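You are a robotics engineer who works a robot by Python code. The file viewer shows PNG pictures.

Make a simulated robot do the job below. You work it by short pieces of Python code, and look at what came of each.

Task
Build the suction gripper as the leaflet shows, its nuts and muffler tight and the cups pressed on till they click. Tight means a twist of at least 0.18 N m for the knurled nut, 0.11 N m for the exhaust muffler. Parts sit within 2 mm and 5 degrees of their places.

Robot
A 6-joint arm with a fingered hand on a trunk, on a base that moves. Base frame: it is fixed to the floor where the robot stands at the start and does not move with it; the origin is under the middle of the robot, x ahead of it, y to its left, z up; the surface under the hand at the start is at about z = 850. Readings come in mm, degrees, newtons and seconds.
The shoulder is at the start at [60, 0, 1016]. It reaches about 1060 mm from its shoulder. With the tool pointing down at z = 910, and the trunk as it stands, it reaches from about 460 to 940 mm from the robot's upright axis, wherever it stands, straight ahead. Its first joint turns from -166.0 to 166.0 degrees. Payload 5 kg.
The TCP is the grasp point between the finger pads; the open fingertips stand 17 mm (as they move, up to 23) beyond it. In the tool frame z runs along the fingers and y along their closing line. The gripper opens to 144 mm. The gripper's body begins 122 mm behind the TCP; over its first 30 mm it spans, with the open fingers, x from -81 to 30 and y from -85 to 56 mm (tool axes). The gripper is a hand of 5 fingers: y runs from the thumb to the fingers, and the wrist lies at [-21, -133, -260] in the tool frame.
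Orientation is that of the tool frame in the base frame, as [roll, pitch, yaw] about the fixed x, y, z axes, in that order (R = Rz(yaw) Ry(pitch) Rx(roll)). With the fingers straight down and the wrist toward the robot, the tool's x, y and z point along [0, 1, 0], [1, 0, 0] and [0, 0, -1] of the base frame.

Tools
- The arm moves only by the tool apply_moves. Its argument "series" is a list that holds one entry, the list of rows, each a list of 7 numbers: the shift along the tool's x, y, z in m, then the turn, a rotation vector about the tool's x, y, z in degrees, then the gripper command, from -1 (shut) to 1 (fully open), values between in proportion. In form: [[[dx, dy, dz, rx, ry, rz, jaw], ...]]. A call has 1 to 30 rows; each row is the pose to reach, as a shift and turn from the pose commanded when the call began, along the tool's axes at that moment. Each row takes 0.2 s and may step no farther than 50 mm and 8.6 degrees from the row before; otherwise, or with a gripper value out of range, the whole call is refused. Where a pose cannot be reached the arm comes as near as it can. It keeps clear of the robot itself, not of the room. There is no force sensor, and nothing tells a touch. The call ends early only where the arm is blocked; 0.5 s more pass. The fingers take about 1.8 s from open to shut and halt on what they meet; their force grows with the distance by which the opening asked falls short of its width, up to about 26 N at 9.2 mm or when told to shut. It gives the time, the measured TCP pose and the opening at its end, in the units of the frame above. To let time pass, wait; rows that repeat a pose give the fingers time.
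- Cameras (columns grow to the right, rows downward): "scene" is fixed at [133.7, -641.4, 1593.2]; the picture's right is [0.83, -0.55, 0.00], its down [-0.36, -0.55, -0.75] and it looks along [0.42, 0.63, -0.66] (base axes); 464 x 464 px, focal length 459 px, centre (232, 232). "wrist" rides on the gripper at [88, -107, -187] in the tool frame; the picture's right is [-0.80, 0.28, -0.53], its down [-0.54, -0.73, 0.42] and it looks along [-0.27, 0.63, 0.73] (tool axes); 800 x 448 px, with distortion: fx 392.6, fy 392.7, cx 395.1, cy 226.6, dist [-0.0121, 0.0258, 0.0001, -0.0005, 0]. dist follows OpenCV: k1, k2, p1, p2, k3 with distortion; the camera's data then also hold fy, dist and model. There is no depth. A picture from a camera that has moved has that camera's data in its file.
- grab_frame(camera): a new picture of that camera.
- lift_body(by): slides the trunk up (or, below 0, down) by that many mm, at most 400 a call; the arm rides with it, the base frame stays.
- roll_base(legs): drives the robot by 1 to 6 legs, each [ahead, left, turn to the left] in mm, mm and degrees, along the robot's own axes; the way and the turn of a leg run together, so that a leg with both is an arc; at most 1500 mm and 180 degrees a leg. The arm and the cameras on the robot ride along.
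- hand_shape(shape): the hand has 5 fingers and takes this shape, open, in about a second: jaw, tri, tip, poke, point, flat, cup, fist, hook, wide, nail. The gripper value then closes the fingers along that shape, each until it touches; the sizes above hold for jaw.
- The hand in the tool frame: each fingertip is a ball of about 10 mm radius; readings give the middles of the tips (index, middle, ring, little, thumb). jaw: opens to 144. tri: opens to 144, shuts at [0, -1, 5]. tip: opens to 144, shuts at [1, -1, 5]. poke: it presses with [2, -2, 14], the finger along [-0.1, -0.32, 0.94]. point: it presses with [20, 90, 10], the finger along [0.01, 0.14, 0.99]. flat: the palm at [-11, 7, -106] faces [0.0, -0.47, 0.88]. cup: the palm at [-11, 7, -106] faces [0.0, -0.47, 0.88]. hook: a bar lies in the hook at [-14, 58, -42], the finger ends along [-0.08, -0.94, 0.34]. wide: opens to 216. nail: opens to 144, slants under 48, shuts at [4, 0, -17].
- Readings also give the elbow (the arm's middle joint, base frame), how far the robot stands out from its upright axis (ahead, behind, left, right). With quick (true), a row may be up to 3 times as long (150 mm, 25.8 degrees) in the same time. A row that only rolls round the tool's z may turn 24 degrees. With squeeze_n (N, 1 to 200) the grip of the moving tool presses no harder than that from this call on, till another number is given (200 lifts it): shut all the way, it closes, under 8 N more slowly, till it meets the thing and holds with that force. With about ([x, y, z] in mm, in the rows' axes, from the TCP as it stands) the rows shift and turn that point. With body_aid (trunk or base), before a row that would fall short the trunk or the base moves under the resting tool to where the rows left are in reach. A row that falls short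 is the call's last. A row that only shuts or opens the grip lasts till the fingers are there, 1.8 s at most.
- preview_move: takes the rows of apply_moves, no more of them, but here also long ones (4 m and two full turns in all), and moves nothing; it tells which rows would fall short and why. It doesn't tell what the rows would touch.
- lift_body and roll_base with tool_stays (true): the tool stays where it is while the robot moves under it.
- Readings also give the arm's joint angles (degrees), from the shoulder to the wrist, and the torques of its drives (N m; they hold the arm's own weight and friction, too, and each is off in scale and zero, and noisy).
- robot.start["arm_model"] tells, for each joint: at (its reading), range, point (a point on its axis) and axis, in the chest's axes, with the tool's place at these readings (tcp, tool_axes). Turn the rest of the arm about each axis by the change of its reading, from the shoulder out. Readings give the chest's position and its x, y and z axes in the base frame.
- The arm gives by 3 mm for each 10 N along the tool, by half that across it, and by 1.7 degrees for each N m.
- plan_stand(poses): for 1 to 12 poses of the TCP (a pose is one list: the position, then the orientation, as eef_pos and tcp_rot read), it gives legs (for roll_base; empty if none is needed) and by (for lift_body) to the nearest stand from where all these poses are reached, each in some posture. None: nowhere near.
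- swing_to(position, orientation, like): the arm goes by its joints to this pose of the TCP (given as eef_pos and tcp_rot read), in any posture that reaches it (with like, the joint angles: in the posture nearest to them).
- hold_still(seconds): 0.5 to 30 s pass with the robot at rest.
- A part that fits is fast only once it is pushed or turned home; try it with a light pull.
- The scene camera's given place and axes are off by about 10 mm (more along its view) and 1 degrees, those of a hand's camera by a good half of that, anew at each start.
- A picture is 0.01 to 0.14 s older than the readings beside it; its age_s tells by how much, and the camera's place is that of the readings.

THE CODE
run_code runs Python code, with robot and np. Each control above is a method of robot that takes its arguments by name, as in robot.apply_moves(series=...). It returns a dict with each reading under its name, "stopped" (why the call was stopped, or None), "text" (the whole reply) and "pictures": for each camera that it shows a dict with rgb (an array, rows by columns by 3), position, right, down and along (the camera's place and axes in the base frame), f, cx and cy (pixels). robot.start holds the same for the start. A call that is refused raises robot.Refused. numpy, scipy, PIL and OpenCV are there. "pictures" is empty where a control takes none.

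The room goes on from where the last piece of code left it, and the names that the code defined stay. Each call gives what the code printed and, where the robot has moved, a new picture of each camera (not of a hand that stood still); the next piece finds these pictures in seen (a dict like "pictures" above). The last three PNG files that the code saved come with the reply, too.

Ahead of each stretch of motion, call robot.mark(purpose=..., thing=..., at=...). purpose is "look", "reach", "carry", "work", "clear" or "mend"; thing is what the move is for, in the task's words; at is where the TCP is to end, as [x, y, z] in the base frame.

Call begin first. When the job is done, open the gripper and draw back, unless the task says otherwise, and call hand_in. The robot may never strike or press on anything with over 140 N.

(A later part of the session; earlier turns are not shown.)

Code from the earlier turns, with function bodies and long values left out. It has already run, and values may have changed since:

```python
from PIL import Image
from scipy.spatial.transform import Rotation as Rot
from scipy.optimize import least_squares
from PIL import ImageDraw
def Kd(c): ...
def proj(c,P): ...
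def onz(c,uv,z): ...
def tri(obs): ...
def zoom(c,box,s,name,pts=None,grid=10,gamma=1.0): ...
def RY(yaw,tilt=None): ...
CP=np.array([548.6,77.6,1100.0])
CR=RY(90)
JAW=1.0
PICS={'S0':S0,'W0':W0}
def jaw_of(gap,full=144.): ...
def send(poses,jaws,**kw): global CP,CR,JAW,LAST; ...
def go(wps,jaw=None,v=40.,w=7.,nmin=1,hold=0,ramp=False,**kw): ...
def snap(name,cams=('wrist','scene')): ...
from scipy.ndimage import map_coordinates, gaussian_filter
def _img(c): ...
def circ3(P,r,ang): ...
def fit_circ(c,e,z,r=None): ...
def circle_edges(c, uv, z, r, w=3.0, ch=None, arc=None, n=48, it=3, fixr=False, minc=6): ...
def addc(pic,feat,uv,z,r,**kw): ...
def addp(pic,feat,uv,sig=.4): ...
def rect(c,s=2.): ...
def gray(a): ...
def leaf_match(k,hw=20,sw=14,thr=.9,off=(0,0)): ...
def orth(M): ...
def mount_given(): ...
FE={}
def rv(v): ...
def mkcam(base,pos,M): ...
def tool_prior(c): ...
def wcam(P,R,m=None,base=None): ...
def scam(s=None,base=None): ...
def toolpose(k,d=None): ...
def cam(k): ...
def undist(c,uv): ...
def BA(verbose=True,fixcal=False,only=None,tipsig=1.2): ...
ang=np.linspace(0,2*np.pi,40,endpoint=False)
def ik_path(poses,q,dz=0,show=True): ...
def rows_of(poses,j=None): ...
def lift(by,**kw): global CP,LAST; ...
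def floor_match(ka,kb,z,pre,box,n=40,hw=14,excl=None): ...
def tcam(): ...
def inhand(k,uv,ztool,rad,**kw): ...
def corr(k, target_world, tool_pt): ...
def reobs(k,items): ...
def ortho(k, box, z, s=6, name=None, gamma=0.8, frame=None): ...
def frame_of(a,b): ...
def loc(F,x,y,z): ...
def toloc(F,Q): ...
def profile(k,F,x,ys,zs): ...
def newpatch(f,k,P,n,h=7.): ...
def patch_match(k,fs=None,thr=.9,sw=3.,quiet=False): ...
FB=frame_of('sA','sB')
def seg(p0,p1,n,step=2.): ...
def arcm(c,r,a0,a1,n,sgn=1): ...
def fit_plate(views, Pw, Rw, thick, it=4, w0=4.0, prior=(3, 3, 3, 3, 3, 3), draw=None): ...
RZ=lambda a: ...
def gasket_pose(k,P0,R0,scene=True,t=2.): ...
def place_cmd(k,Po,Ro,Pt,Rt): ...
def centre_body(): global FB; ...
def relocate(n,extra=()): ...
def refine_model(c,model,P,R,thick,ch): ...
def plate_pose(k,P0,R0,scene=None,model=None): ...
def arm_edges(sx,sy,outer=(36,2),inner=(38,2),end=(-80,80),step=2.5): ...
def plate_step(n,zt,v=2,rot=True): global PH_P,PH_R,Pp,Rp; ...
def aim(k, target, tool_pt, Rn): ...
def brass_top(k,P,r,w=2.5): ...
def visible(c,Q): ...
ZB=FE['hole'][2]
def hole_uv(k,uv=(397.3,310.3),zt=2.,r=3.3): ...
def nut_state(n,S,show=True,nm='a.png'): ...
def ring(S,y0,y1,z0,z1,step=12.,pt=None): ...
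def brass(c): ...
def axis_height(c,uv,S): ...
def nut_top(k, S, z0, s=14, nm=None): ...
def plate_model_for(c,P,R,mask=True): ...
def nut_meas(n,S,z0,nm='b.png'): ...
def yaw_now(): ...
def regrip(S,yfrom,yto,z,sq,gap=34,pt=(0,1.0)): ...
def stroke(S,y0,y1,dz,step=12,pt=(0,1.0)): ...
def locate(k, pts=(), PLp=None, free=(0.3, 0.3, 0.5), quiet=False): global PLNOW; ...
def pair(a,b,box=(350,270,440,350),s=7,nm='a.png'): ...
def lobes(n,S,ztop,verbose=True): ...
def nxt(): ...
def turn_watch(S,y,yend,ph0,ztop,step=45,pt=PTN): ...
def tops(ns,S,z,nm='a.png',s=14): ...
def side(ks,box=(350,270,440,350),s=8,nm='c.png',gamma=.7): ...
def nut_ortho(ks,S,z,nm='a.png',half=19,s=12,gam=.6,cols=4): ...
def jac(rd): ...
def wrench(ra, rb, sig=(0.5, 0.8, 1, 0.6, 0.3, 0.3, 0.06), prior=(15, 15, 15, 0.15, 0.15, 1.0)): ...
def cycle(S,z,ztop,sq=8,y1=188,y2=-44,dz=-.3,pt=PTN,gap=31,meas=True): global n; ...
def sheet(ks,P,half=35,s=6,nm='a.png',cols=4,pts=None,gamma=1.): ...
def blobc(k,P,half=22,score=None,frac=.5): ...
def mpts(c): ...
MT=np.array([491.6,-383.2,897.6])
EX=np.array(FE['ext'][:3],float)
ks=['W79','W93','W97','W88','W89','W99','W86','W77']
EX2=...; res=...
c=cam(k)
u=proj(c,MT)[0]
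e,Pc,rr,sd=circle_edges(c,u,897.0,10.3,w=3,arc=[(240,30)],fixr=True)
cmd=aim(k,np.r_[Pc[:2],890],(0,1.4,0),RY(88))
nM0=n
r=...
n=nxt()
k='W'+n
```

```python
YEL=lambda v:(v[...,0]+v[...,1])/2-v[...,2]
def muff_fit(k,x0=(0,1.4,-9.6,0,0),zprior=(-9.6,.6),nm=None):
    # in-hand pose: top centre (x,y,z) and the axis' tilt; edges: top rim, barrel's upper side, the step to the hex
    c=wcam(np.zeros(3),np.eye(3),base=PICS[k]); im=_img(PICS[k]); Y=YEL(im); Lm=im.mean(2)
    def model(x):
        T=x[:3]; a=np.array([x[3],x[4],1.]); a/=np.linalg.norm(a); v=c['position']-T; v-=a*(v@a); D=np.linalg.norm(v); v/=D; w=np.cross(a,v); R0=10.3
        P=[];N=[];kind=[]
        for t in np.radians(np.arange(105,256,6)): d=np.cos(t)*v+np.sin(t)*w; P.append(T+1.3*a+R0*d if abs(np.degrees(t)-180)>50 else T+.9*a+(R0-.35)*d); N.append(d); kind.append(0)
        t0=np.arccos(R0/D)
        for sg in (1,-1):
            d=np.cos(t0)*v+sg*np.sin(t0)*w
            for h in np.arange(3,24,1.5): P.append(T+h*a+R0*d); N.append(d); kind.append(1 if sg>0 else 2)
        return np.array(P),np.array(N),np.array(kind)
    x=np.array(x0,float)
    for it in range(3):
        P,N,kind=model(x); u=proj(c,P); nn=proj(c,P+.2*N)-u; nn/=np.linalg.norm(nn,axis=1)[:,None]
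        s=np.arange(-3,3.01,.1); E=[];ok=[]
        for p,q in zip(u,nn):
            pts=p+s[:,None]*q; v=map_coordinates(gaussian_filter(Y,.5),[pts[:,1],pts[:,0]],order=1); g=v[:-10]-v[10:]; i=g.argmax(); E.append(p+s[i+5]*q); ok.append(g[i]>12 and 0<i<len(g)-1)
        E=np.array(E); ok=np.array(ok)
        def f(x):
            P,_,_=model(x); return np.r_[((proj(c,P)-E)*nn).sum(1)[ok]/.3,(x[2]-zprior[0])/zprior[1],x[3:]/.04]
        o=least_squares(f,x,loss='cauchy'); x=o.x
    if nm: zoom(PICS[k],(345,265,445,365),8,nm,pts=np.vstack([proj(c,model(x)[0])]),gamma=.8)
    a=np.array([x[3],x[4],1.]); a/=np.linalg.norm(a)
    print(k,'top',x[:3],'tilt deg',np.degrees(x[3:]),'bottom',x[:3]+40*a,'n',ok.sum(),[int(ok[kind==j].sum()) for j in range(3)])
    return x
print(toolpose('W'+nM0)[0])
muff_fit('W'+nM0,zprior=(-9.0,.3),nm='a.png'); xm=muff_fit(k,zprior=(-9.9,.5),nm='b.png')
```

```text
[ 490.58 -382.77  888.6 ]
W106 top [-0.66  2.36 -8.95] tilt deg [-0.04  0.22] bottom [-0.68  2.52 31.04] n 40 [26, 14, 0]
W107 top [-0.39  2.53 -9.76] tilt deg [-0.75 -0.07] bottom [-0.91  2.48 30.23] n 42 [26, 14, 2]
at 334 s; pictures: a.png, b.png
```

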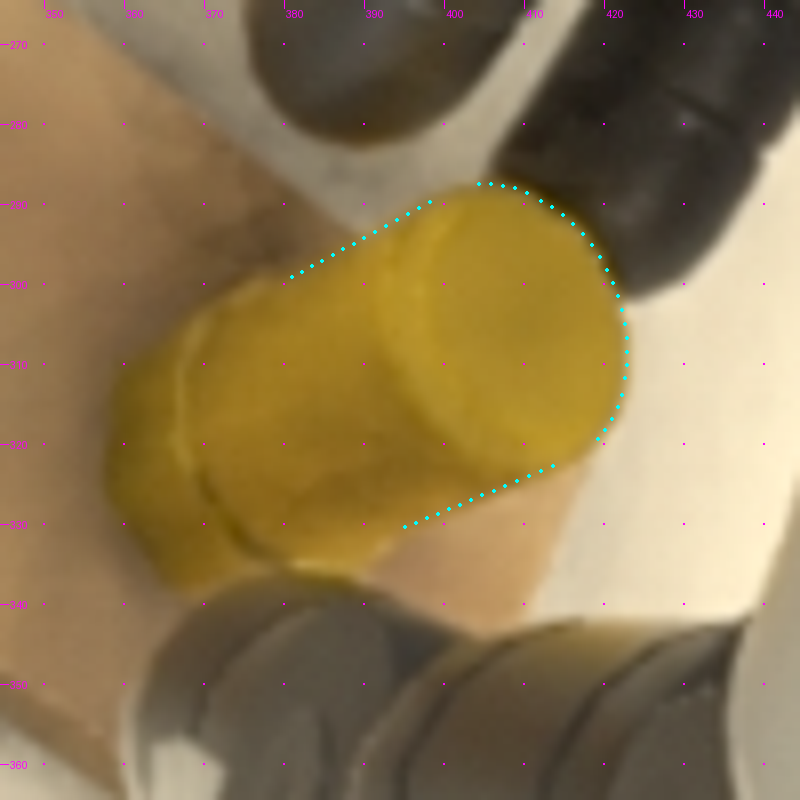

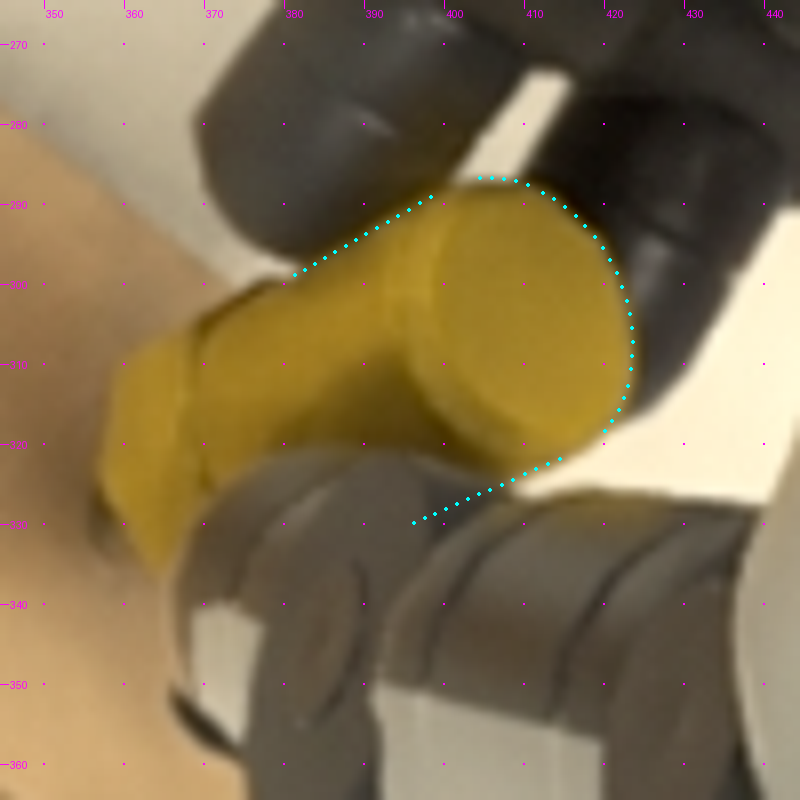

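```python
EX=np.array([606.4,-139.8,910.5]); MB=np.array([-0.8,2.4,30.2])
Rn=RY(186); tgt=EX+[0,0,9]-Rn@MB+[1.2,1.7,-1.3]; print(tgt)
r=go([((505,-350,945),RY(100)),((570,-215,975),RY(150)),(tgt+[-2,-6,14],RY(183)),(tgt,Rn)],v=32,w=7.5); print(r['fingertips'])
n=nxt(); snap(n); k='W'+n
xm=muff_fit(k,zprior=(-9.8,.3)); locate(k); P,R=toolpose(k); print('bottom-tip',P+R@MB-EX,'pose-cmd',P-CP)
c=cam(k); zoom(c,(315,270,435,390),8,'a.png',gamma=.8,pts=proj(c,np.vstack([circ3(EX,4,ang[::2]),circ3(EX-[0,0,6.8],5,ang[::2])])))
```

```text
[ 607.06 -140.57  948.4 ]
t 338.0 stop None pos [ 605.1 -142.3  950.7] err [-1.96 -1.73  2.3 ] roterr [-0.09 -0.11  0.1 ] gap 9.6
[[11.9, 15.0, 5.3], [-12.2, 14.7, 5.8], [-36.2, -6.3, -92.5], [-53.1, -8.4, -100.2], [0.0, -18.1, 3.8]]
W108 top [-0.21  1.93 -9.75] tilt deg [-0.48  1.2 ] bottom [-0.54  2.76 30.24] n 42 [26, 14, 2]
W108 located [-0.3   0.98 -0.09 -0.03  0.01  0.02 -0.21  0.07 -0.14 -0.17] n 16 rms 0.28
bottom-tip [ 0.55 -0.37  9.46] pose-cmd [-0.71 -1.94  1.77]
at 338 s; pictures: scene, wrist, a.png
```

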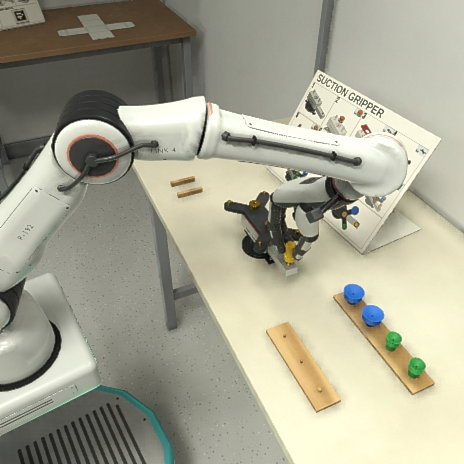

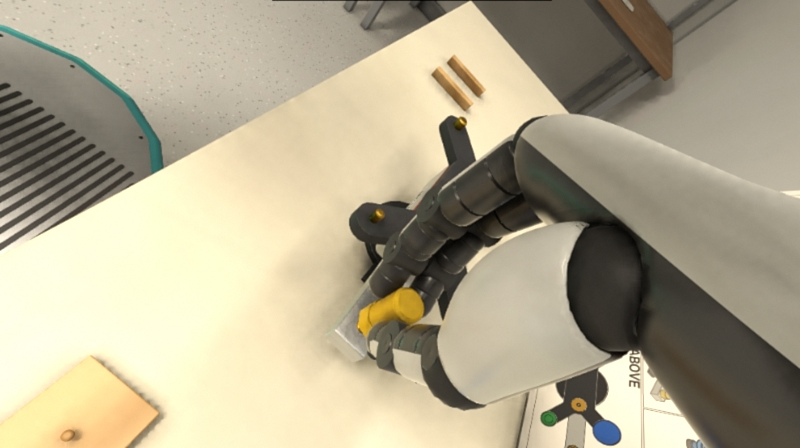

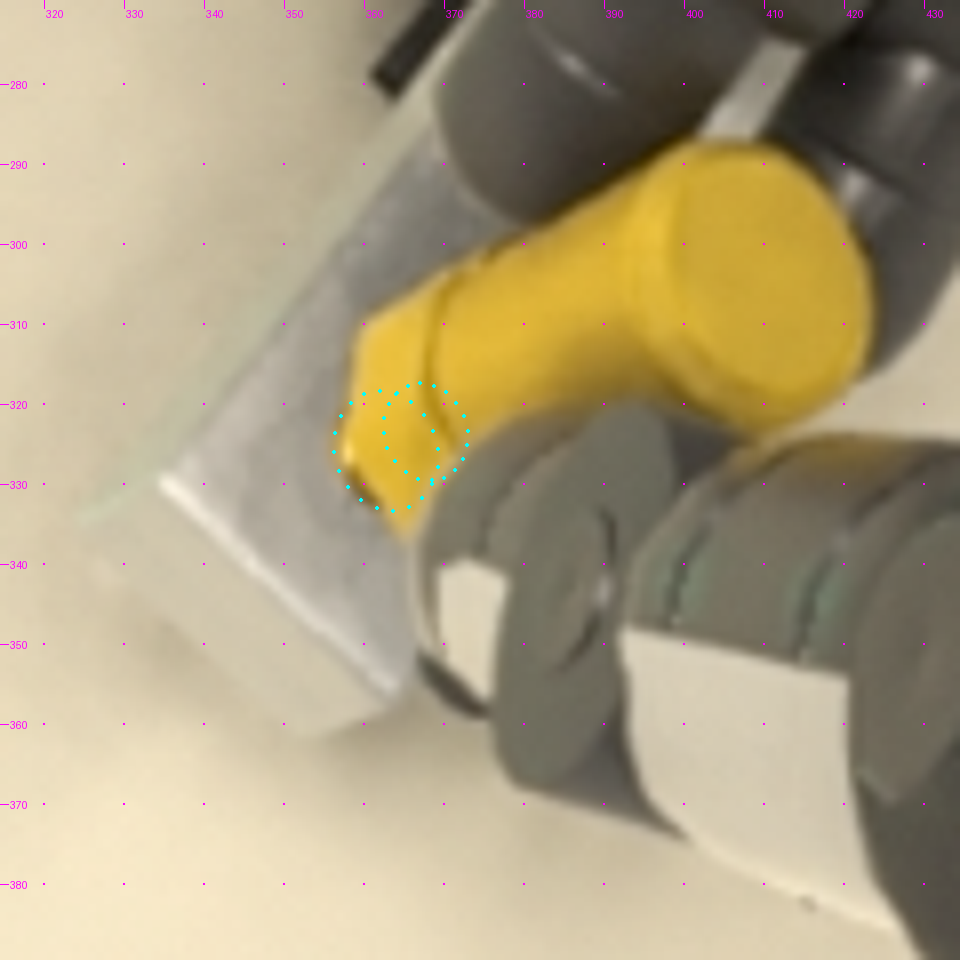

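```python
ZE=ZB-16
for kk,uvs in [('W108',[(334.6,329.8),(364,357)]),('W93',[(347.8,201.4)]),('W97',[(348.8,200.3)]),('W77',[(404,150.6),(426.3,165.5)]),('W99',[(452,447.5)])]:
    for uv in uvs: print(kk,toloc(FB,onz(cam(kk),uv,ZE)[0]))
cs=np.array([loc(FB,x,y,ZE) for x,y in [(-13,-138),(13,-138),(-13,-120),(13,-120),(-13,-100),(13,-100)]]).reshape(-1,3)
print(cs)
sheet(['W108','W93','W97','W77','W79','W87'],EX,half=45,s=6,cols=3,pts=cs,gamma=2.0)
```

```text
W108 [[ -13.76 -140.84]]
W108 [[  12.73 -140.52]]
W93 [[ -12.61 -138.77]]
W97 [[ -12.7  -138.83]]
W77 [[  14.27 -139.04]]
W77 [[ -12.33 -139.55]]
W99 [[  11.97 -139.84]]
[[ 591.76 -151.06  903.68]
 [ 617.51 -154.64  903.68]
 [ 594.23 -133.23  903.68]
 [ 619.99 -136.81  903.68]
 [ 596.99 -113.42  903.68]
 [ 622.74 -117.    903.68]]
at 338 s; pictures: a.png
```

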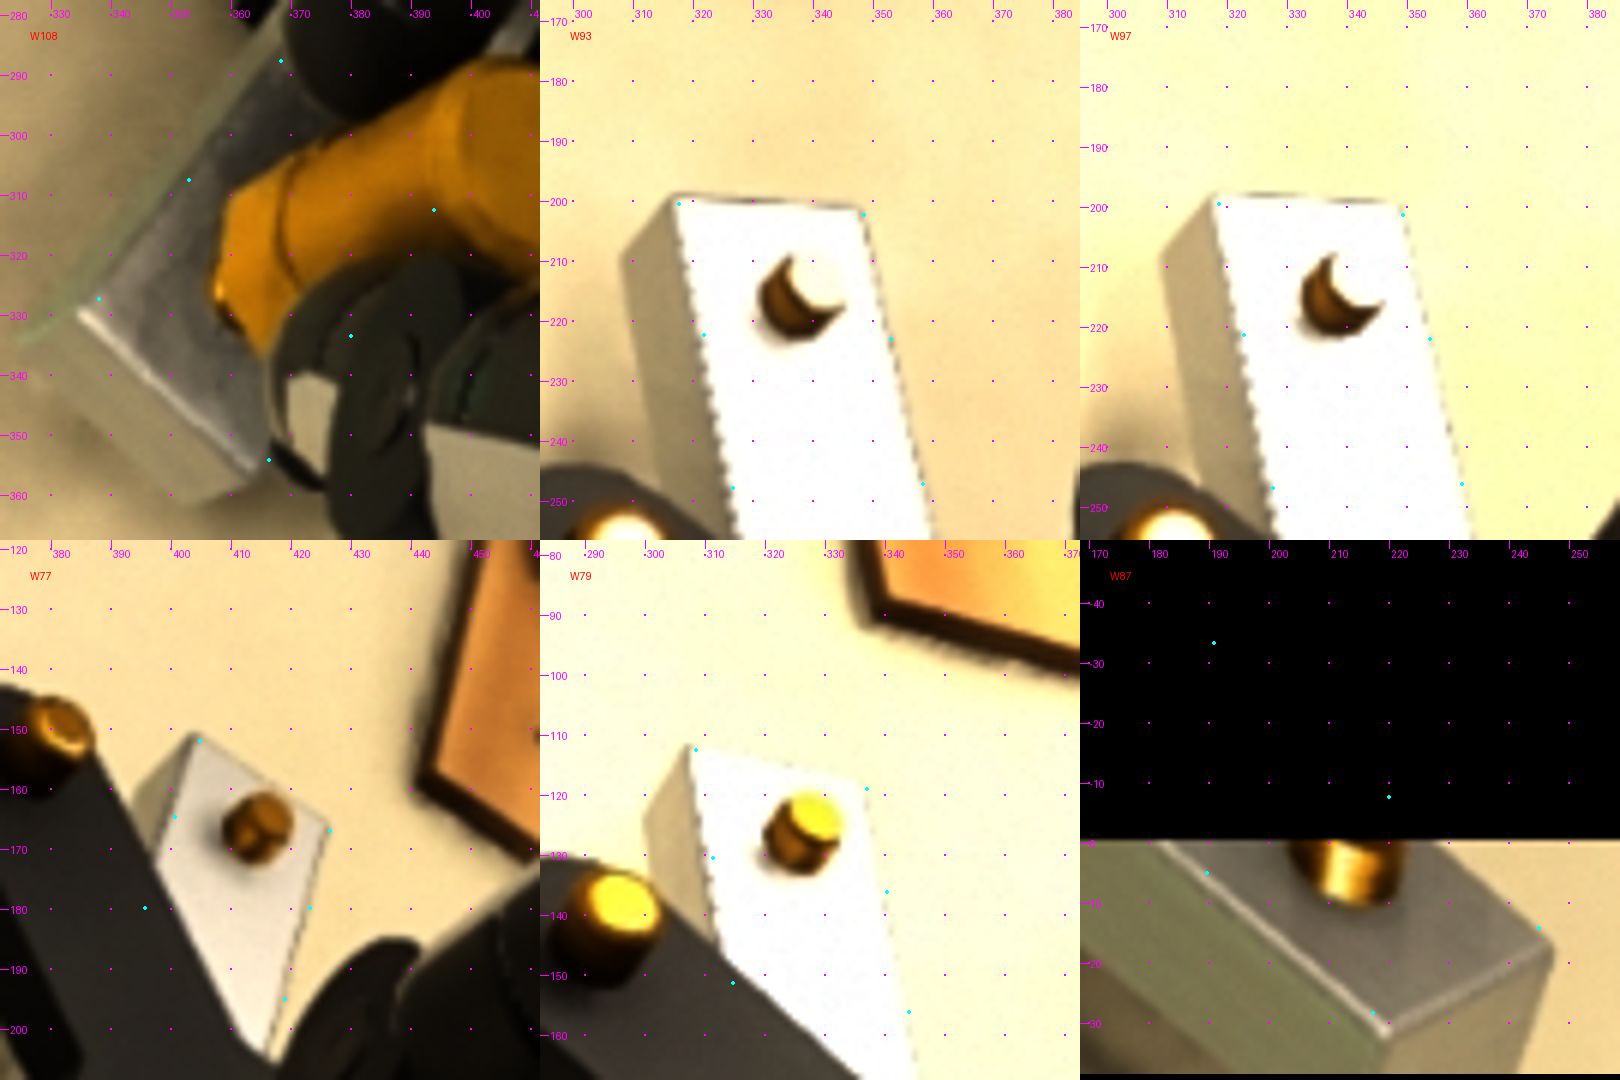

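```python
r=go([(CP+[-.2,.1,-6],CR),(CP+[-.2,.1,-12.8],CR)],v=3.5); print(r['fingertips'],r['joint torques'])
n=nxt(); snap(n); k='W'+n
xm=muff_fit(k,zprior=(-9.8,.5)); locate(k); P,R=toolpose(k); print('bottom-tip',P+R@MB-EX,'pose-cmd',P-CP)
side(['108',n],box=(325,270,435,380),s=7,gamma=.8)
```

```text
t 339.2 stop None pos [ 606.1 -141.2  938.2] err [-0.76 -0.73  2.6 ] roterr [ 0.01 -0.1   0.  ] gap 9.5
[[11.9, 15.0, 5.3], [-12.2, 14.7, 5.8], [-36.2, -6.3, -92.5], [-53.1, -8.4, -100.2], [-0.6, -17.4, 4.0]] [-0.28, -28.01, -0.3, -12.0, 1.23, 1.37, -0.01]
W109 top [-0.45  1.98 -9.79] tilt deg [-0.92  2.22] bottom [-1.1   3.53 30.17] n 42 [26, 14, 2]
W109 located [ 0.18  0.57  0.15 -0.01  0.01 -0.   -0.23 -0.04 -0.11 -0.09] n 16 rms 0.41
bottom-tip [ 0.63  0.89 -2.58] pose-cmd [-0.44 -0.87  2.53]
at 339 s; pictures: scene, wrist, c.png
```

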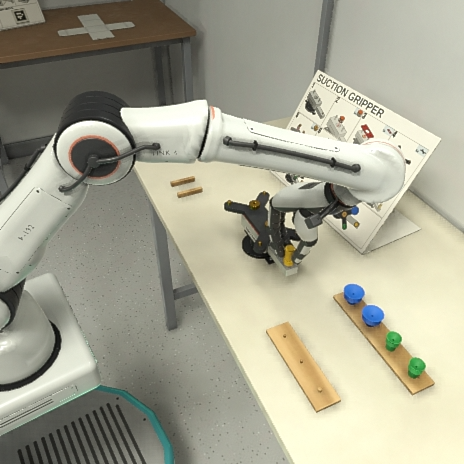

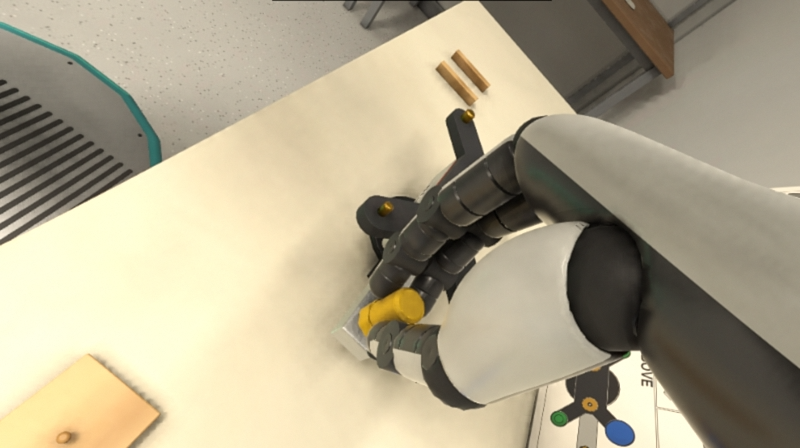

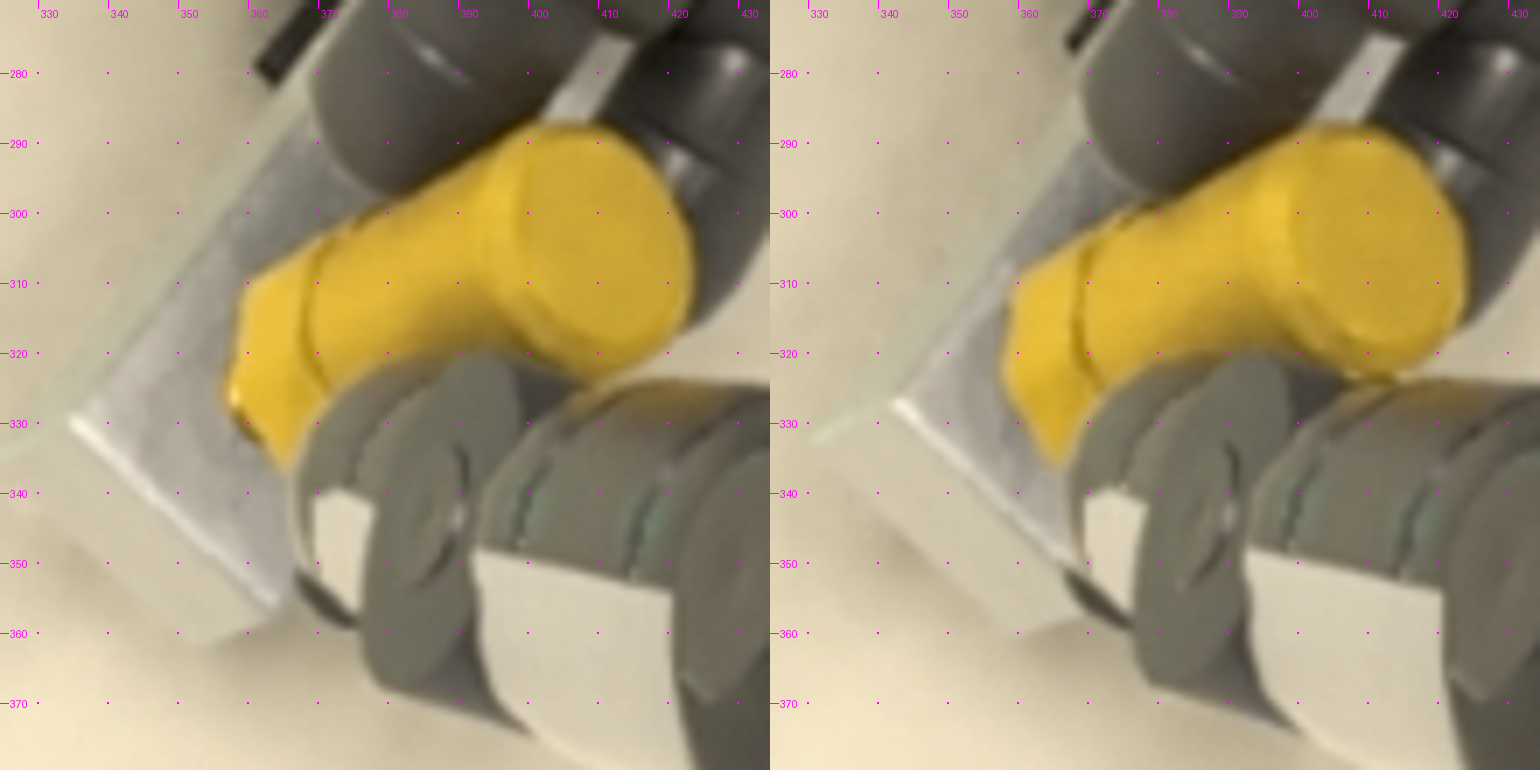

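```python
robot.mark(purpose="work",thing="exhaust muffler",at=[606.4,-139.8,936.5])
SE=EX+[-.3,-.6,0]; PTM=np.array([-0.6,2.2])
ps=ring(SE,186,150,935.4,934.8,step=12,pt=PTM)+ring(SE,150,-44,934.8,934.0,step=14,pt=PTM)
rows=[[*(CR.T@(np.array(P)-CP)/1000),*Rot.from_matrix(CR.T@R).as_rotvec(degrees=True),-1] for P,R in ps]
try: print(robot.preview_move(series=[[[float(x) for x in r_] for r_ in rows]])['text'][:400])
except Exception as ex: print(ex)
r=send(ps,[-1]*len(ps)); print(r['fingertips'])
def muff_state(n,nm='a.png',zt=None):
    k='W'+n; locate(k); P,R=toolpose(k); c=cam(k)
    x=muff_fit(k,x0=(-.5,2.2,-10.5,0,0),zprior=(-10.5,2.5))
    T=P+R@x[:3]; h=axis_height(c,proj(c,T)[0],EX)
    print(n,'top z on axis',round(h[0],2),'over arm',round(h[0]-902.9,2),'side',np.round(h[1],2),'TCP',P,'pose-cmd',P-PICS[k]['cmd'][0])
    return h[0]
n=nxt(); snap(n); muff_state('109'); muff_state(n)
side(['109',n],box=(325,270,435,380),s=7,gamma=.8)
```

```text
would fall short: row 16, 17, 18, 19, 20 (row 16: joint 6 at its end (1 is at the shoulder); short by 1.0 mm and 166.0 degrees; another posture of the arm reaches the last pose; with body_aid the robot looks for a place from which the rows are in reach)
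fingertips at the last pose, as now bent (base frame): [[606.0, -158.0, 929.0], [589.0, -141.0, 929.0], [586.0, -110.0, 1028.0], [576.0, -96.0, 10
t 344.0 stop None pos [ 607.8 -138.   936.6] err [-1.76 -0.87  2.6 ] roterr [-0.14 -0.14 -0.1 ] gap 10.9
[[12.9, 14.5, 6.5], [-12.2, 14.7, 5.8], [-36.2, -6.3, -92.5], [-53.1, -8.4, -100.2], [-0.6, -17.4, 4.0]]
W109 located [ 0.18  0.57  0.15 -0.01  0.01 -0.   -0.23 -0.04 -0.11 -0.09] n 16 rms 0.41
W109 top [-0.42  1.94 -9.75] tilt deg [-1.25  2.74] bottom [-1.29  3.85 30.19] n 42 [26, 14, 2]
109 top z on axis 948.47 over arm 45.57 side 0.08 TCP [ 606.42 -141.34  938.13] pose-cmd [-0.44 -0.87  2.53]
W110 located [-0.39  0.04  0.15  0.   -0.    0.01 -0.28  0.08 -0.01 -0.03] n 22 rms 0.12
W110 top [-0.77  3.71 -9.69] tilt deg [-1.12 -0.08] bottom [-1.55  3.66 30.3 ] n 40 [26, 14, 0]
110 top z on axis 948.13 over arm 45.23 side -0.22 TCP [ 607.77 -137.69  936.25] pose-cmd [-1.79 -0.56  2.25]
at 344 s; pictures: scene, wrist, c.png
```

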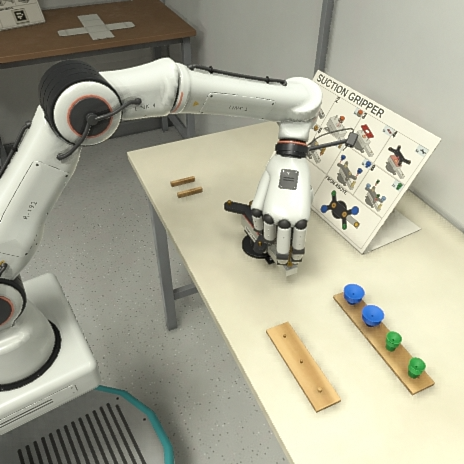

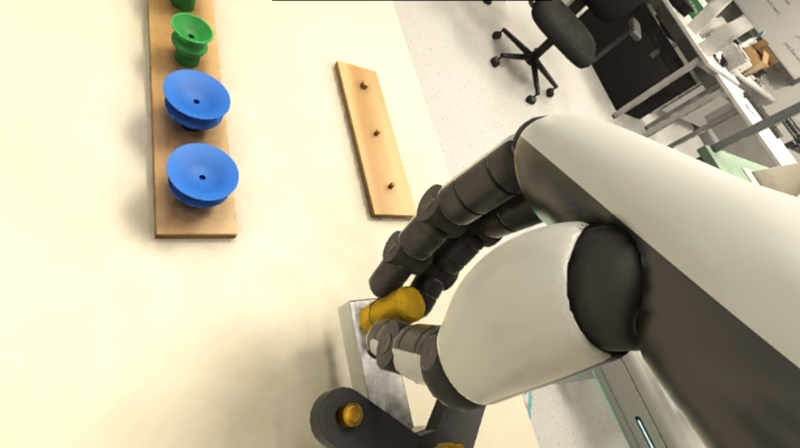

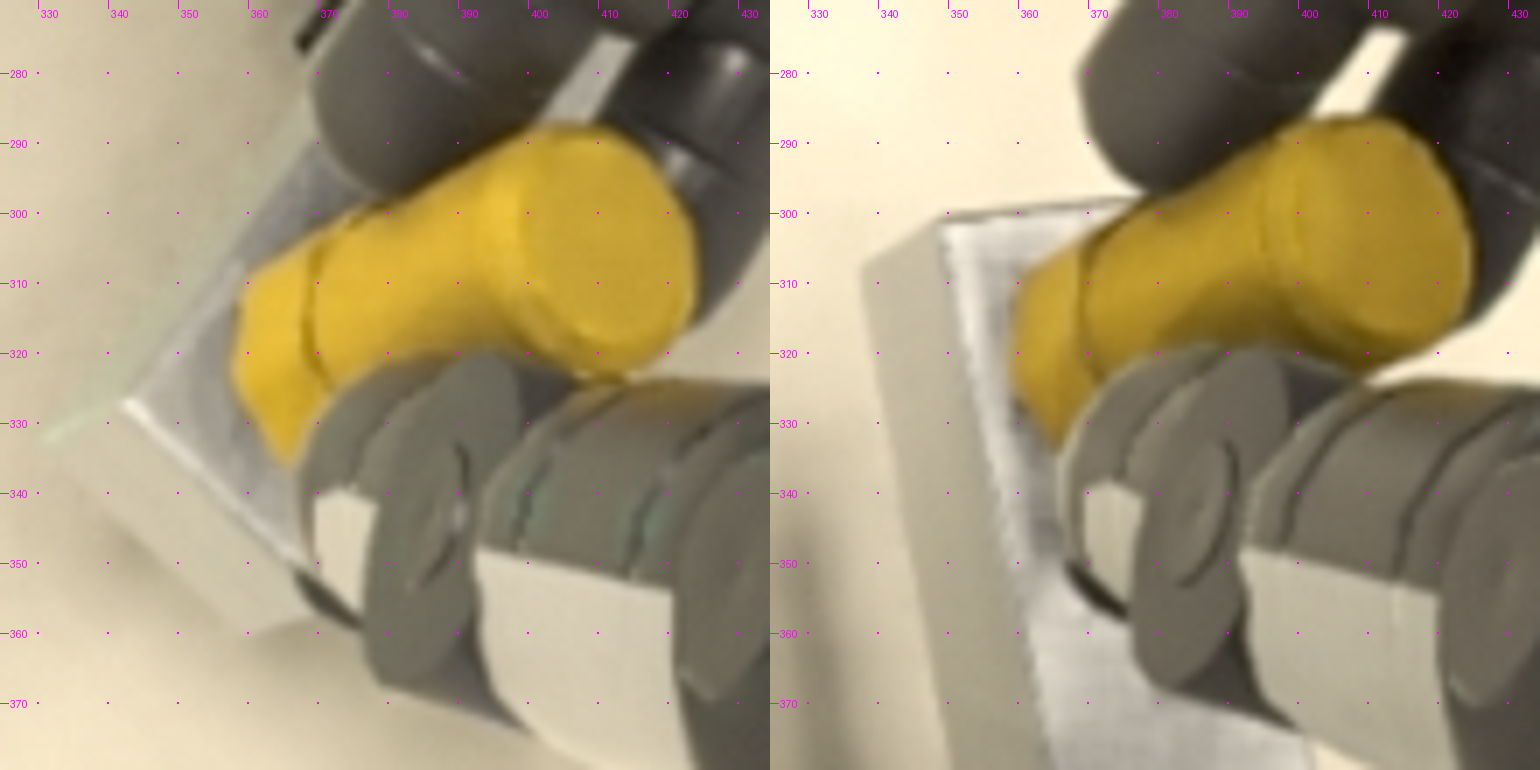

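```python
r=send([(CP,CR)],[jaw_of(27)]); print(r['fingertips'])
n=nxt(); snap(n); muff_state(n)
side(['110',n],box=(325,270,435,380),s=7,gamma=.8)
```

```text
t 346.2 stop None pos [ 607.8 -137.8  934.3] err [-1.76 -0.67  0.3 ] roterr [-0.07 -0.21  0.  ] gap 27.6
[[13.5, 24.3, 5.6], [-12.7, 23.6, 6.0], [-36.6, -10.1, -78.8], [-52.0, -11.9, -88.4], [-0.1, -23.8, 4.0]]
W111 located [-0.21 -0.48  0.18  0.01 -0.01  0.01 -0.3   0.05  0.1  -0.08] n 22 rms 0.11
W111 top [-6.4   8.6  -3.58] tilt deg [-0.02 -0.78] bottom [-6.42  8.05 36.41] n 38 [24, 14, 0]
111 top z on axis 949.24 over arm 46.34 side -0.06 TCP [ 608.42 -138.93  935.26] pose-cmd [-1.14 -1.8   1.26]
at 346 s; pictures: scene, wrist, c.png
```

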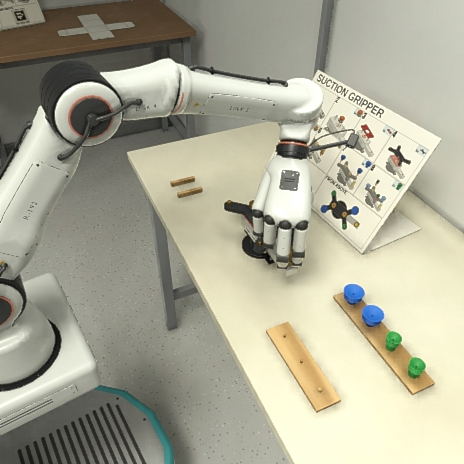

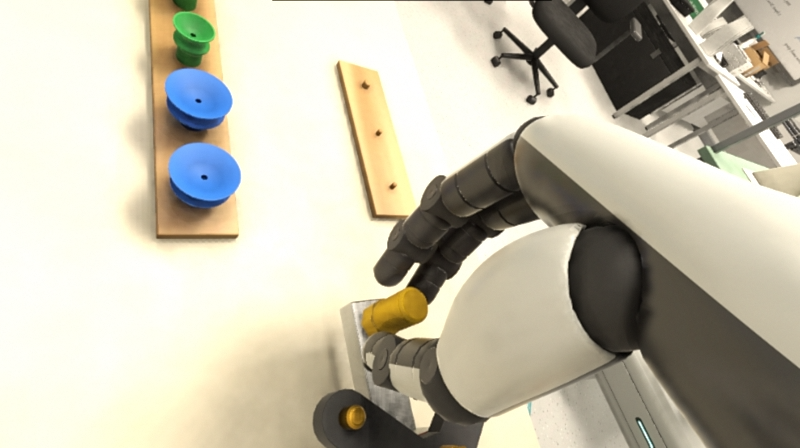

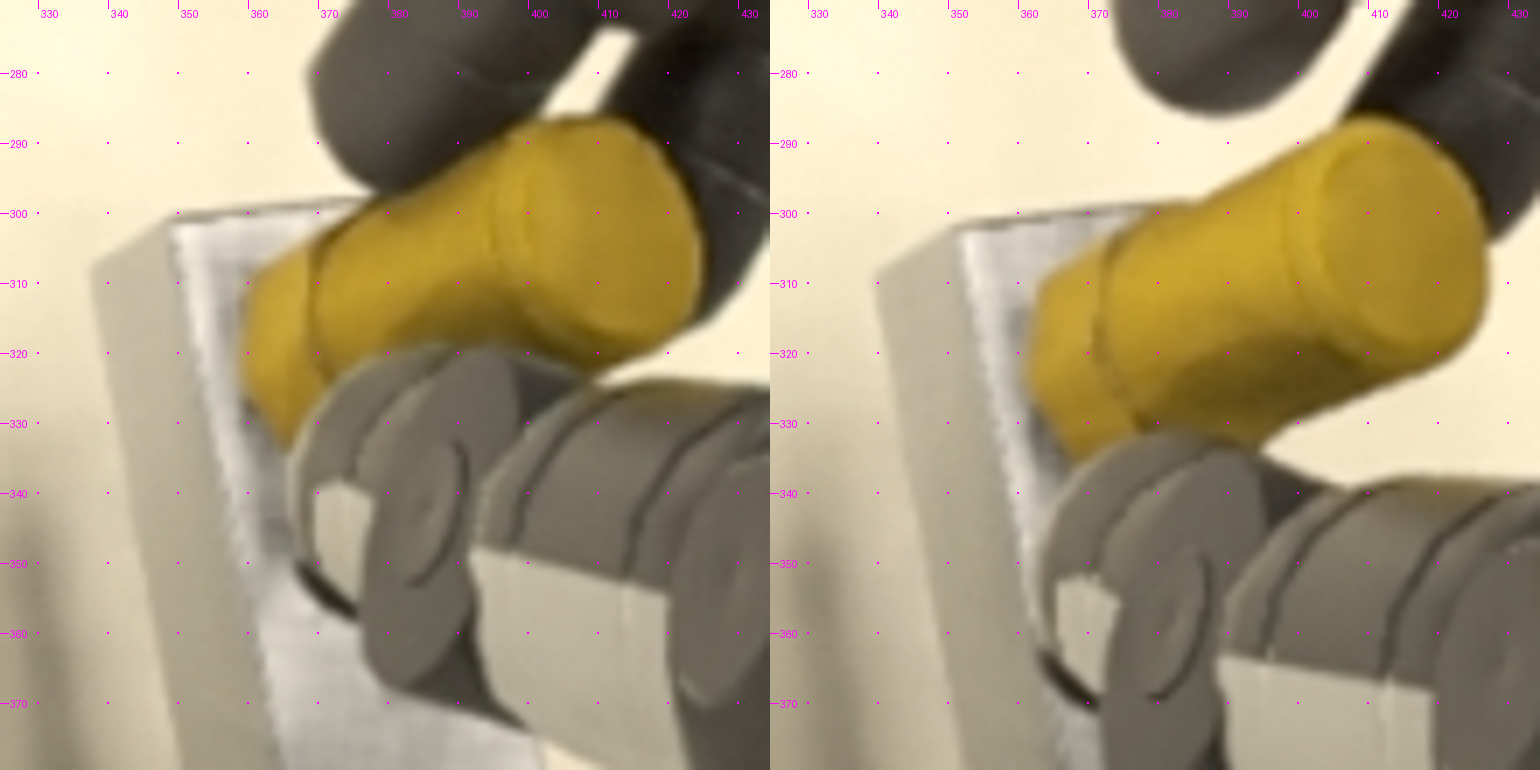

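```python
ZE=902.9
def arm_locate(k):
    # shift of the tool so that the exhaust arm's top edges fit (left long edge and end edge)
    locate(k,quiet=True); c=cam(k); Lm=gaussian_filter(_img(PICS[k]).mean(2),.4); out=[]
    for (x,y,nx,ny) in [(13,yy,1,0) for yy in np.arange(-137,-112,3.)]+[(xx,-140,0,-1) for xx in np.arange(4,11.1,1.5)]:
        s=np.arange(-2.5,2.51,.05); Q=np.array([loc(FB,x+nx*t,y+ny*t,ZE) for t in s]).reshape(-1,3); u=proj(c,Q); v=map_coordinates(Lm,[u[:,1],u[:,0]],order=1); g=v[:-14]-v[14:]; out.append((nx,s[g.argmax()+7]))
    o=np.array(out); return np.median(o[o[:,0]==1,1]),np.median(o[o[:,0]==0,1])
def muff_h(n):
    k='W'+n; dx,dy=arm_locate(k); c=cam(k); A=np.array(loc(FB,dx,-125-dy,0)).ravel()[:2]
    Y=gaussian_filter(YEL(_img(PICS[k])),.5); cd=np.arctan2(*(c['position'][:2]-A)[::-1]); hs=[]
    for t in np.radians(np.arange(150,211,6))+cd:
        z=np.arange(938,954,.05); u=proj(c,np.c_[np.full(len(z),A[0]+9.95*np.cos(t)),np.full(len(z),A[1]+9.95*np.sin(t)),z]); v=map_coordinates(Y,[u[:,1],u[:,0]],order=1); g=v[:-24]-v[24:]; hs.append(z[g.argmax()+12]+.9)
    print(n,'arm off',round(dx,2),round(dy,2),'top over arm',round(np.mean(hs)-ZE,2),'+-',round(np.std(hs),2)); return np.mean(hs)-ZE
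muff_h('110'); muff_h('111')
def mcycle(z,sq=8,y1=188,y2=-44,dz=-.6,opened=False):
    global n
    y0=np.degrees(np.arctan2(CR[1,0],CR[0,0]))
    if not opened: send([(CP,CR)],[jaw_of(27)])
    ps=ring(SE,y0,y1,CP[2]+.3,z,step=20,pt=PTM); send(ps,[JAW]*len(ps))
    r=send([(CP,CR)],[-1],squeeze_n=sq); print('  tips',r['fingertips'][0],r['fingertips'][1],r['fingertips'][4])
    if not 2<r['finger_gap']<18: print('odd grip'); return False
    ps=ring(SE,y1,y2,z,z+dz,step=15,pt=PTM); r=send(ps,[-1]*len(ps)); print('  tips',r['fingertips'][0],r['fingertips'][1],r['fingertips'][4])
    n=nxt(); snap(n,('wrist',)); muff_h(n)
    return r['stopped'] is None and 2<r['finger_gap']<18
ok=mcycle(934.0,opened=True,dz=-1.2); ks=[n]
if ok: ok=mcycle(933.3,dz=-1.0); ks.append(n)
side(ks,box=(325,270,435,380),s=7,gamma=.8)
```

```text
110 arm off 0.3 -0.95 top over arm 45.76 +- 0.18
111 arm off 0.4 -0.95 top over arm 46.24 +- 0.26
t 350.3 stop None pos [ 607.3 -142.7  935.2] err [-0.01 -2.14  1.2 ] roterr [ 0.14 -0.28 -0.1 ] gap 27.6
t 351.8 stop None pos [ 605.6 -141.9  935.3] err [-1.71 -1.34  1.3 ] roterr [ 0.3   0.04 -0.1 ] gap 13.2
  tips [12.8, 14.7, 6.3] [-11.3, 17.5, 6.1] [-0.1, -17.5, 3.4]
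t 356.3 stop None pos [ 608.  -137.1  934.7] err [-1.56  0.03  1.9 ] roterr [-0.42 -0.29 -0.3 ] gap 13.7
  tips [11.8, 15.2, 4.9] [-13.1, 14.9, 4.4] [-0.1, -17.5, 3.4]
112 arm off 0.25 -0.85 top over arm 45.11 +- 0.12
t 357.8 stop None pos [ 608.  -139.1  933.4] err [-1.56 -1.97  0.6 ] roterr [-0.14 -0.   -0.  ] gap 27.5
t 361.9 stop None pos [ 606.7 -142.4  933.2] err [-0.61 -1.84 -0.1 ] roterr [ 0.23 -0.17 -0.1 ] gap 27.1
t 363.4 stop None pos [ 604.7 -141.3  933.7] err [-2.61 -0.74  0.4 ] roterr [ 0.2   0.03 -0.2 ] gap 12.7
  tips [13.4, 12.8, 6.2] [-13.0, 17.3, 5.0] [0.4, -17.1, 4.2]
t 368.0 stop None pos [ 608.4 -138.9  934.2] err [-1.16 -1.77  1.9 ] roterr [-0.07 -0.07 -0.3 ] gap 13.1
  tips [13.4, 13.5, 5.4] [-11.8, 15.8, 4.1] [-1.1, -17.3, 2.9]
113 arm off 0.25 -0.75 top over arm 44.12 +- 0.19
at 368 s; pictures: scene, wrist, c.png
```

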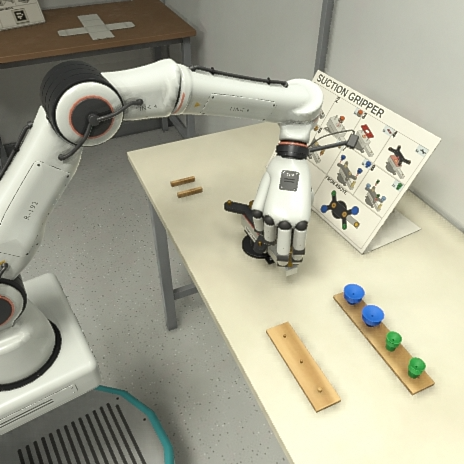

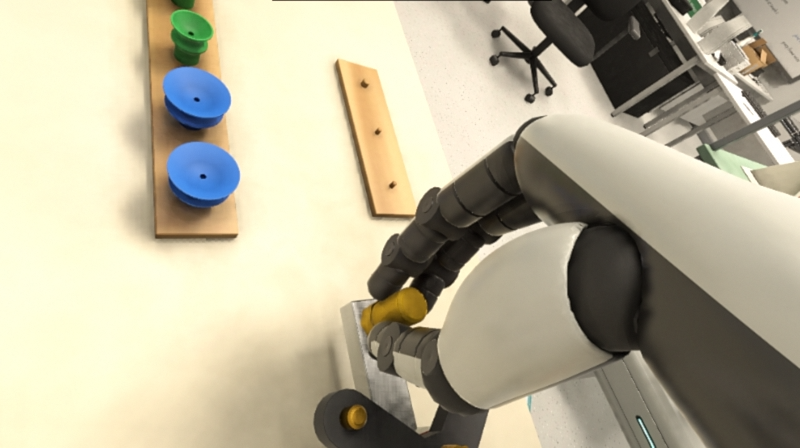

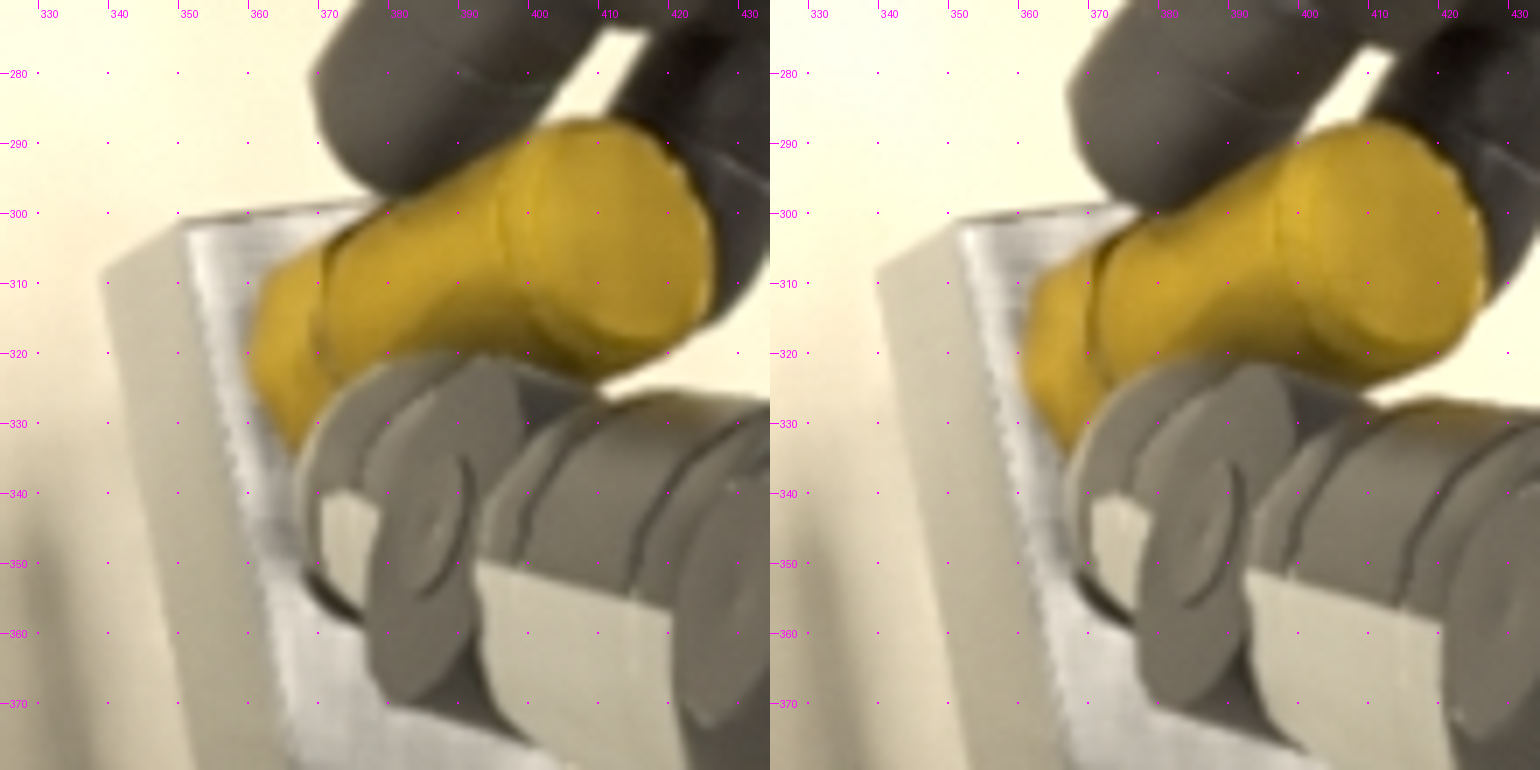

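```python
ok=mcycle(932.5,dz=-1.0); ks=[n]
if ok: ok=mcycle(931.7,dz=-1.0); ks.append(n)
side(ks,box=(325,270,435,380),s=7,gamma=.8)
```

```text
t 369.5 stop None pos [ 608.  -138.9  934.4] err [-1.56 -1.77  2.1 ] roterr [ 0.  -0.   0.1] gap 28.7
t 373.5 stop None pos [ 605.9 -142.3  933.4] err [-1.41 -1.74  0.9 ] roterr [ 0.13 -0.18 -0.2 ] gap 28.7
t 375.0 stop None pos [ 605.9 -142.5  932.3] err [-1.41 -1.94 -0.2 ] roterr [-0.01  0.1  -0.1 ] gap 12.9
  tips [13.2, 14.9, 5.3] [-12.4, 18.1, 5.0] [0.6, -17.5, 3.1]
t 379.5 stop None pos [ 608.1 -138.4  933.5] err [-1.46 -1.27  2.  ] roterr [-0.21 -0.07 -0.3 ] gap 10.4
  tips [12.3, 13.5, 6.5] [-11.6, 16.9, 6.1] [-0.8, -16.9, 3.6]
114 arm off 0.4 -0.7 top over arm 43.53 +- 0.24
t 381.0 stop None pos [ 608.1 -139.   932.8] err [-1.46 -1.87  1.3 ] roterr [ 0.  -0.  -0.1] gap 25.6
t 384.9 stop None pos [ 604.  -142.8  932.5] err [-3.31 -2.24  0.8 ] roterr [ 0.04 -0.3  -0.2 ] gap 25.6
t 386.2 stop None pos [ 604.1 -142.4  932. ] err [-3.21 -1.84  0.3 ] roterr [ 0.09  0.11 -0.4 ] gap 12.2
  tips [13.0, 16.5, 6.5] [-12.5, 18.7, 5.8] [0.2, -16.4, 3.6]
t 391.0 stop None pos [ 609.  -139.1  932.6] err [-0.56 -1.97  1.9 ] roterr [-0.21 -0.07 -0.  ] gap 10.6
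  tips [12.4, 12.4, 5.2] [-11.2, 17.5, 6.1] [0.1, -16.6, 3.9]
115 arm off 0.2 -1.0 top over arm 42.45 +- 0.22
at 391 s; pictures: scene, wrist, c.png
```

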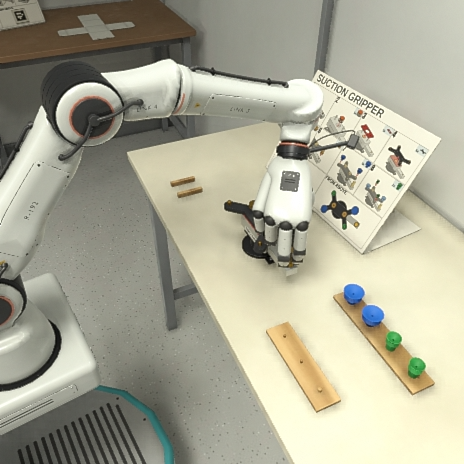

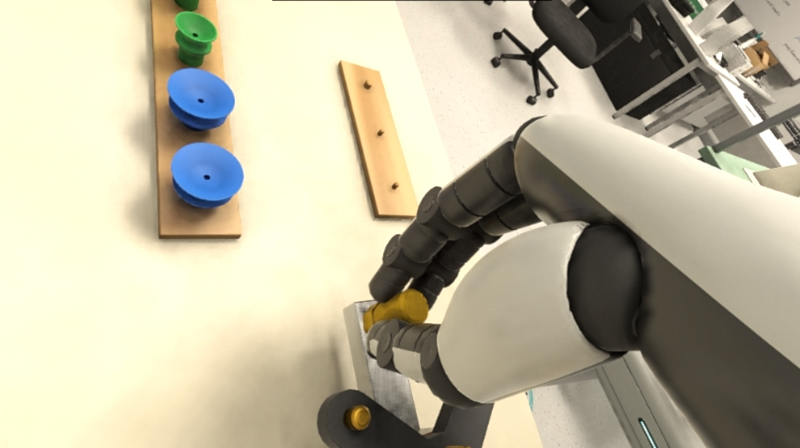

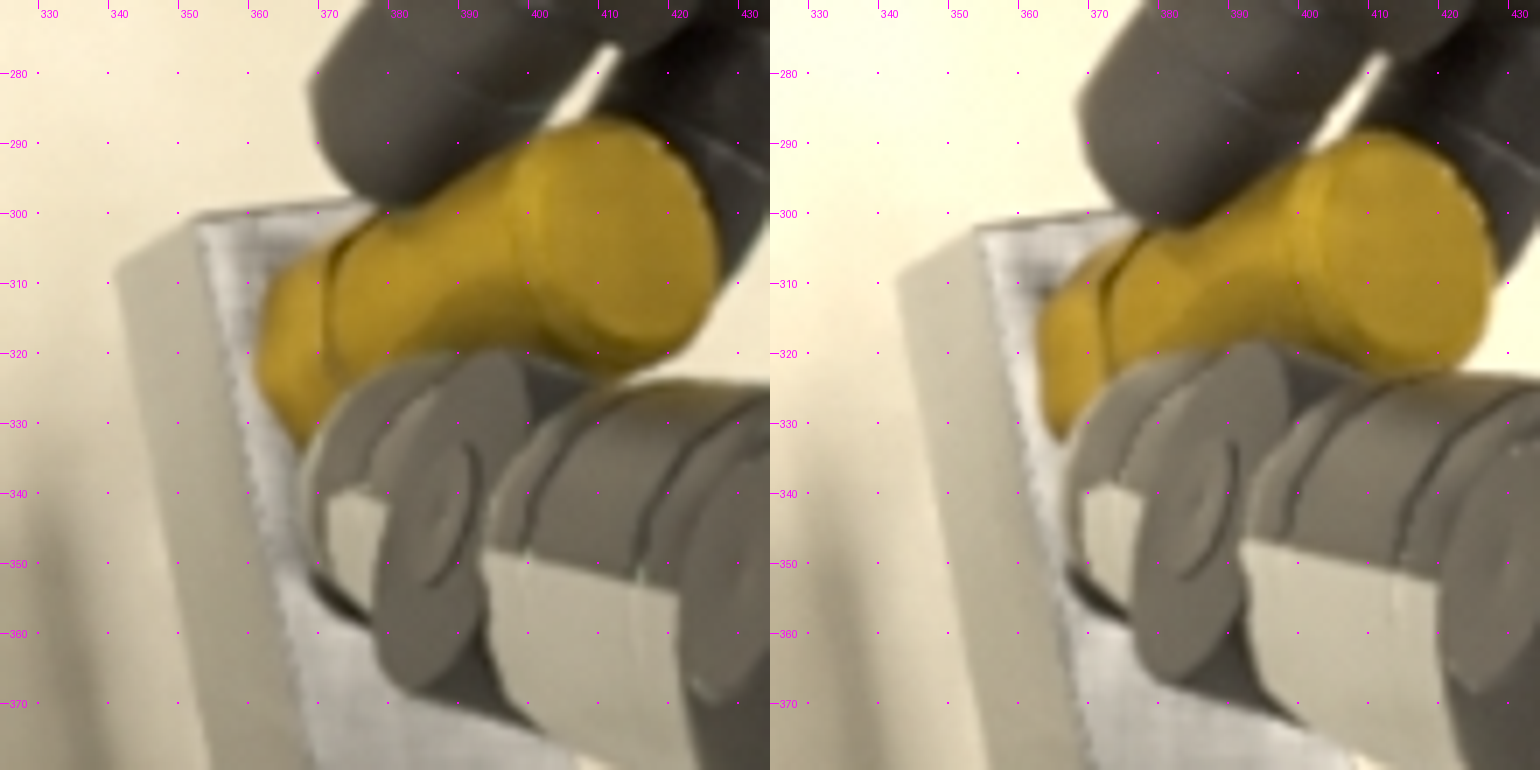

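```python
def foot_ortho(ks,zs,nm='a.png',half=18,s=11,cols=4):
    ims=[]
    for k,z in zip(ks,zs):
        c=cam('W'+k); g=np.arange(-half,half,1/s); X,Y=np.meshgrid(g,-g)
        u=proj(c,np.c_[EX[0]+X.ravel(),EX[1]+Y.ravel(),np.full(X.size,z)])
        rgb=PICS['W'+k]['rgb'].astype(float)
        v=np.stack([map_coordinates(rgb[...,j],[u[:,1],u[:,0]],order=3) for j in range(3)],1).reshape(*X.shape,3)
        im=Image.fromarray(np.clip(v,0,255).astype(np.uint8)); d=ImageDraw.Draw(im); d.text((4,4),k,fill=(255,0,255))
        for a in np.arange(0,360,15):
            t=np.radians(a); d.line([(half+14*np.cos(t))*s,(half-14*np.sin(t))*s,(half+15.5*np.cos(t))*s,(half-15.5*np.sin(t))*s],fill=(0,0,255)); d.text(((half+16.3*np.cos(t))*s-8,(half-16.3*np.sin(t))*s-5),str(a),fill=(0,0,255))
        ims.append(im)
    w=ims[0].width; rows=(len(ims)+cols-1)//cols; im=Image.new('RGB',(w*min(cols,len(ims)),w*rows))
    for i,a in enumerate(ims): im.paste(a,((i%cols)*w,(i//cols)*w))
    im.save(nm)
foot_ortho(['109','110','111','112','113','114','115'],ZE+np.array([5,4.8,5,4,3.2,2.4,1.5]))
```

```text
at 391 s; pictures: a.png
```

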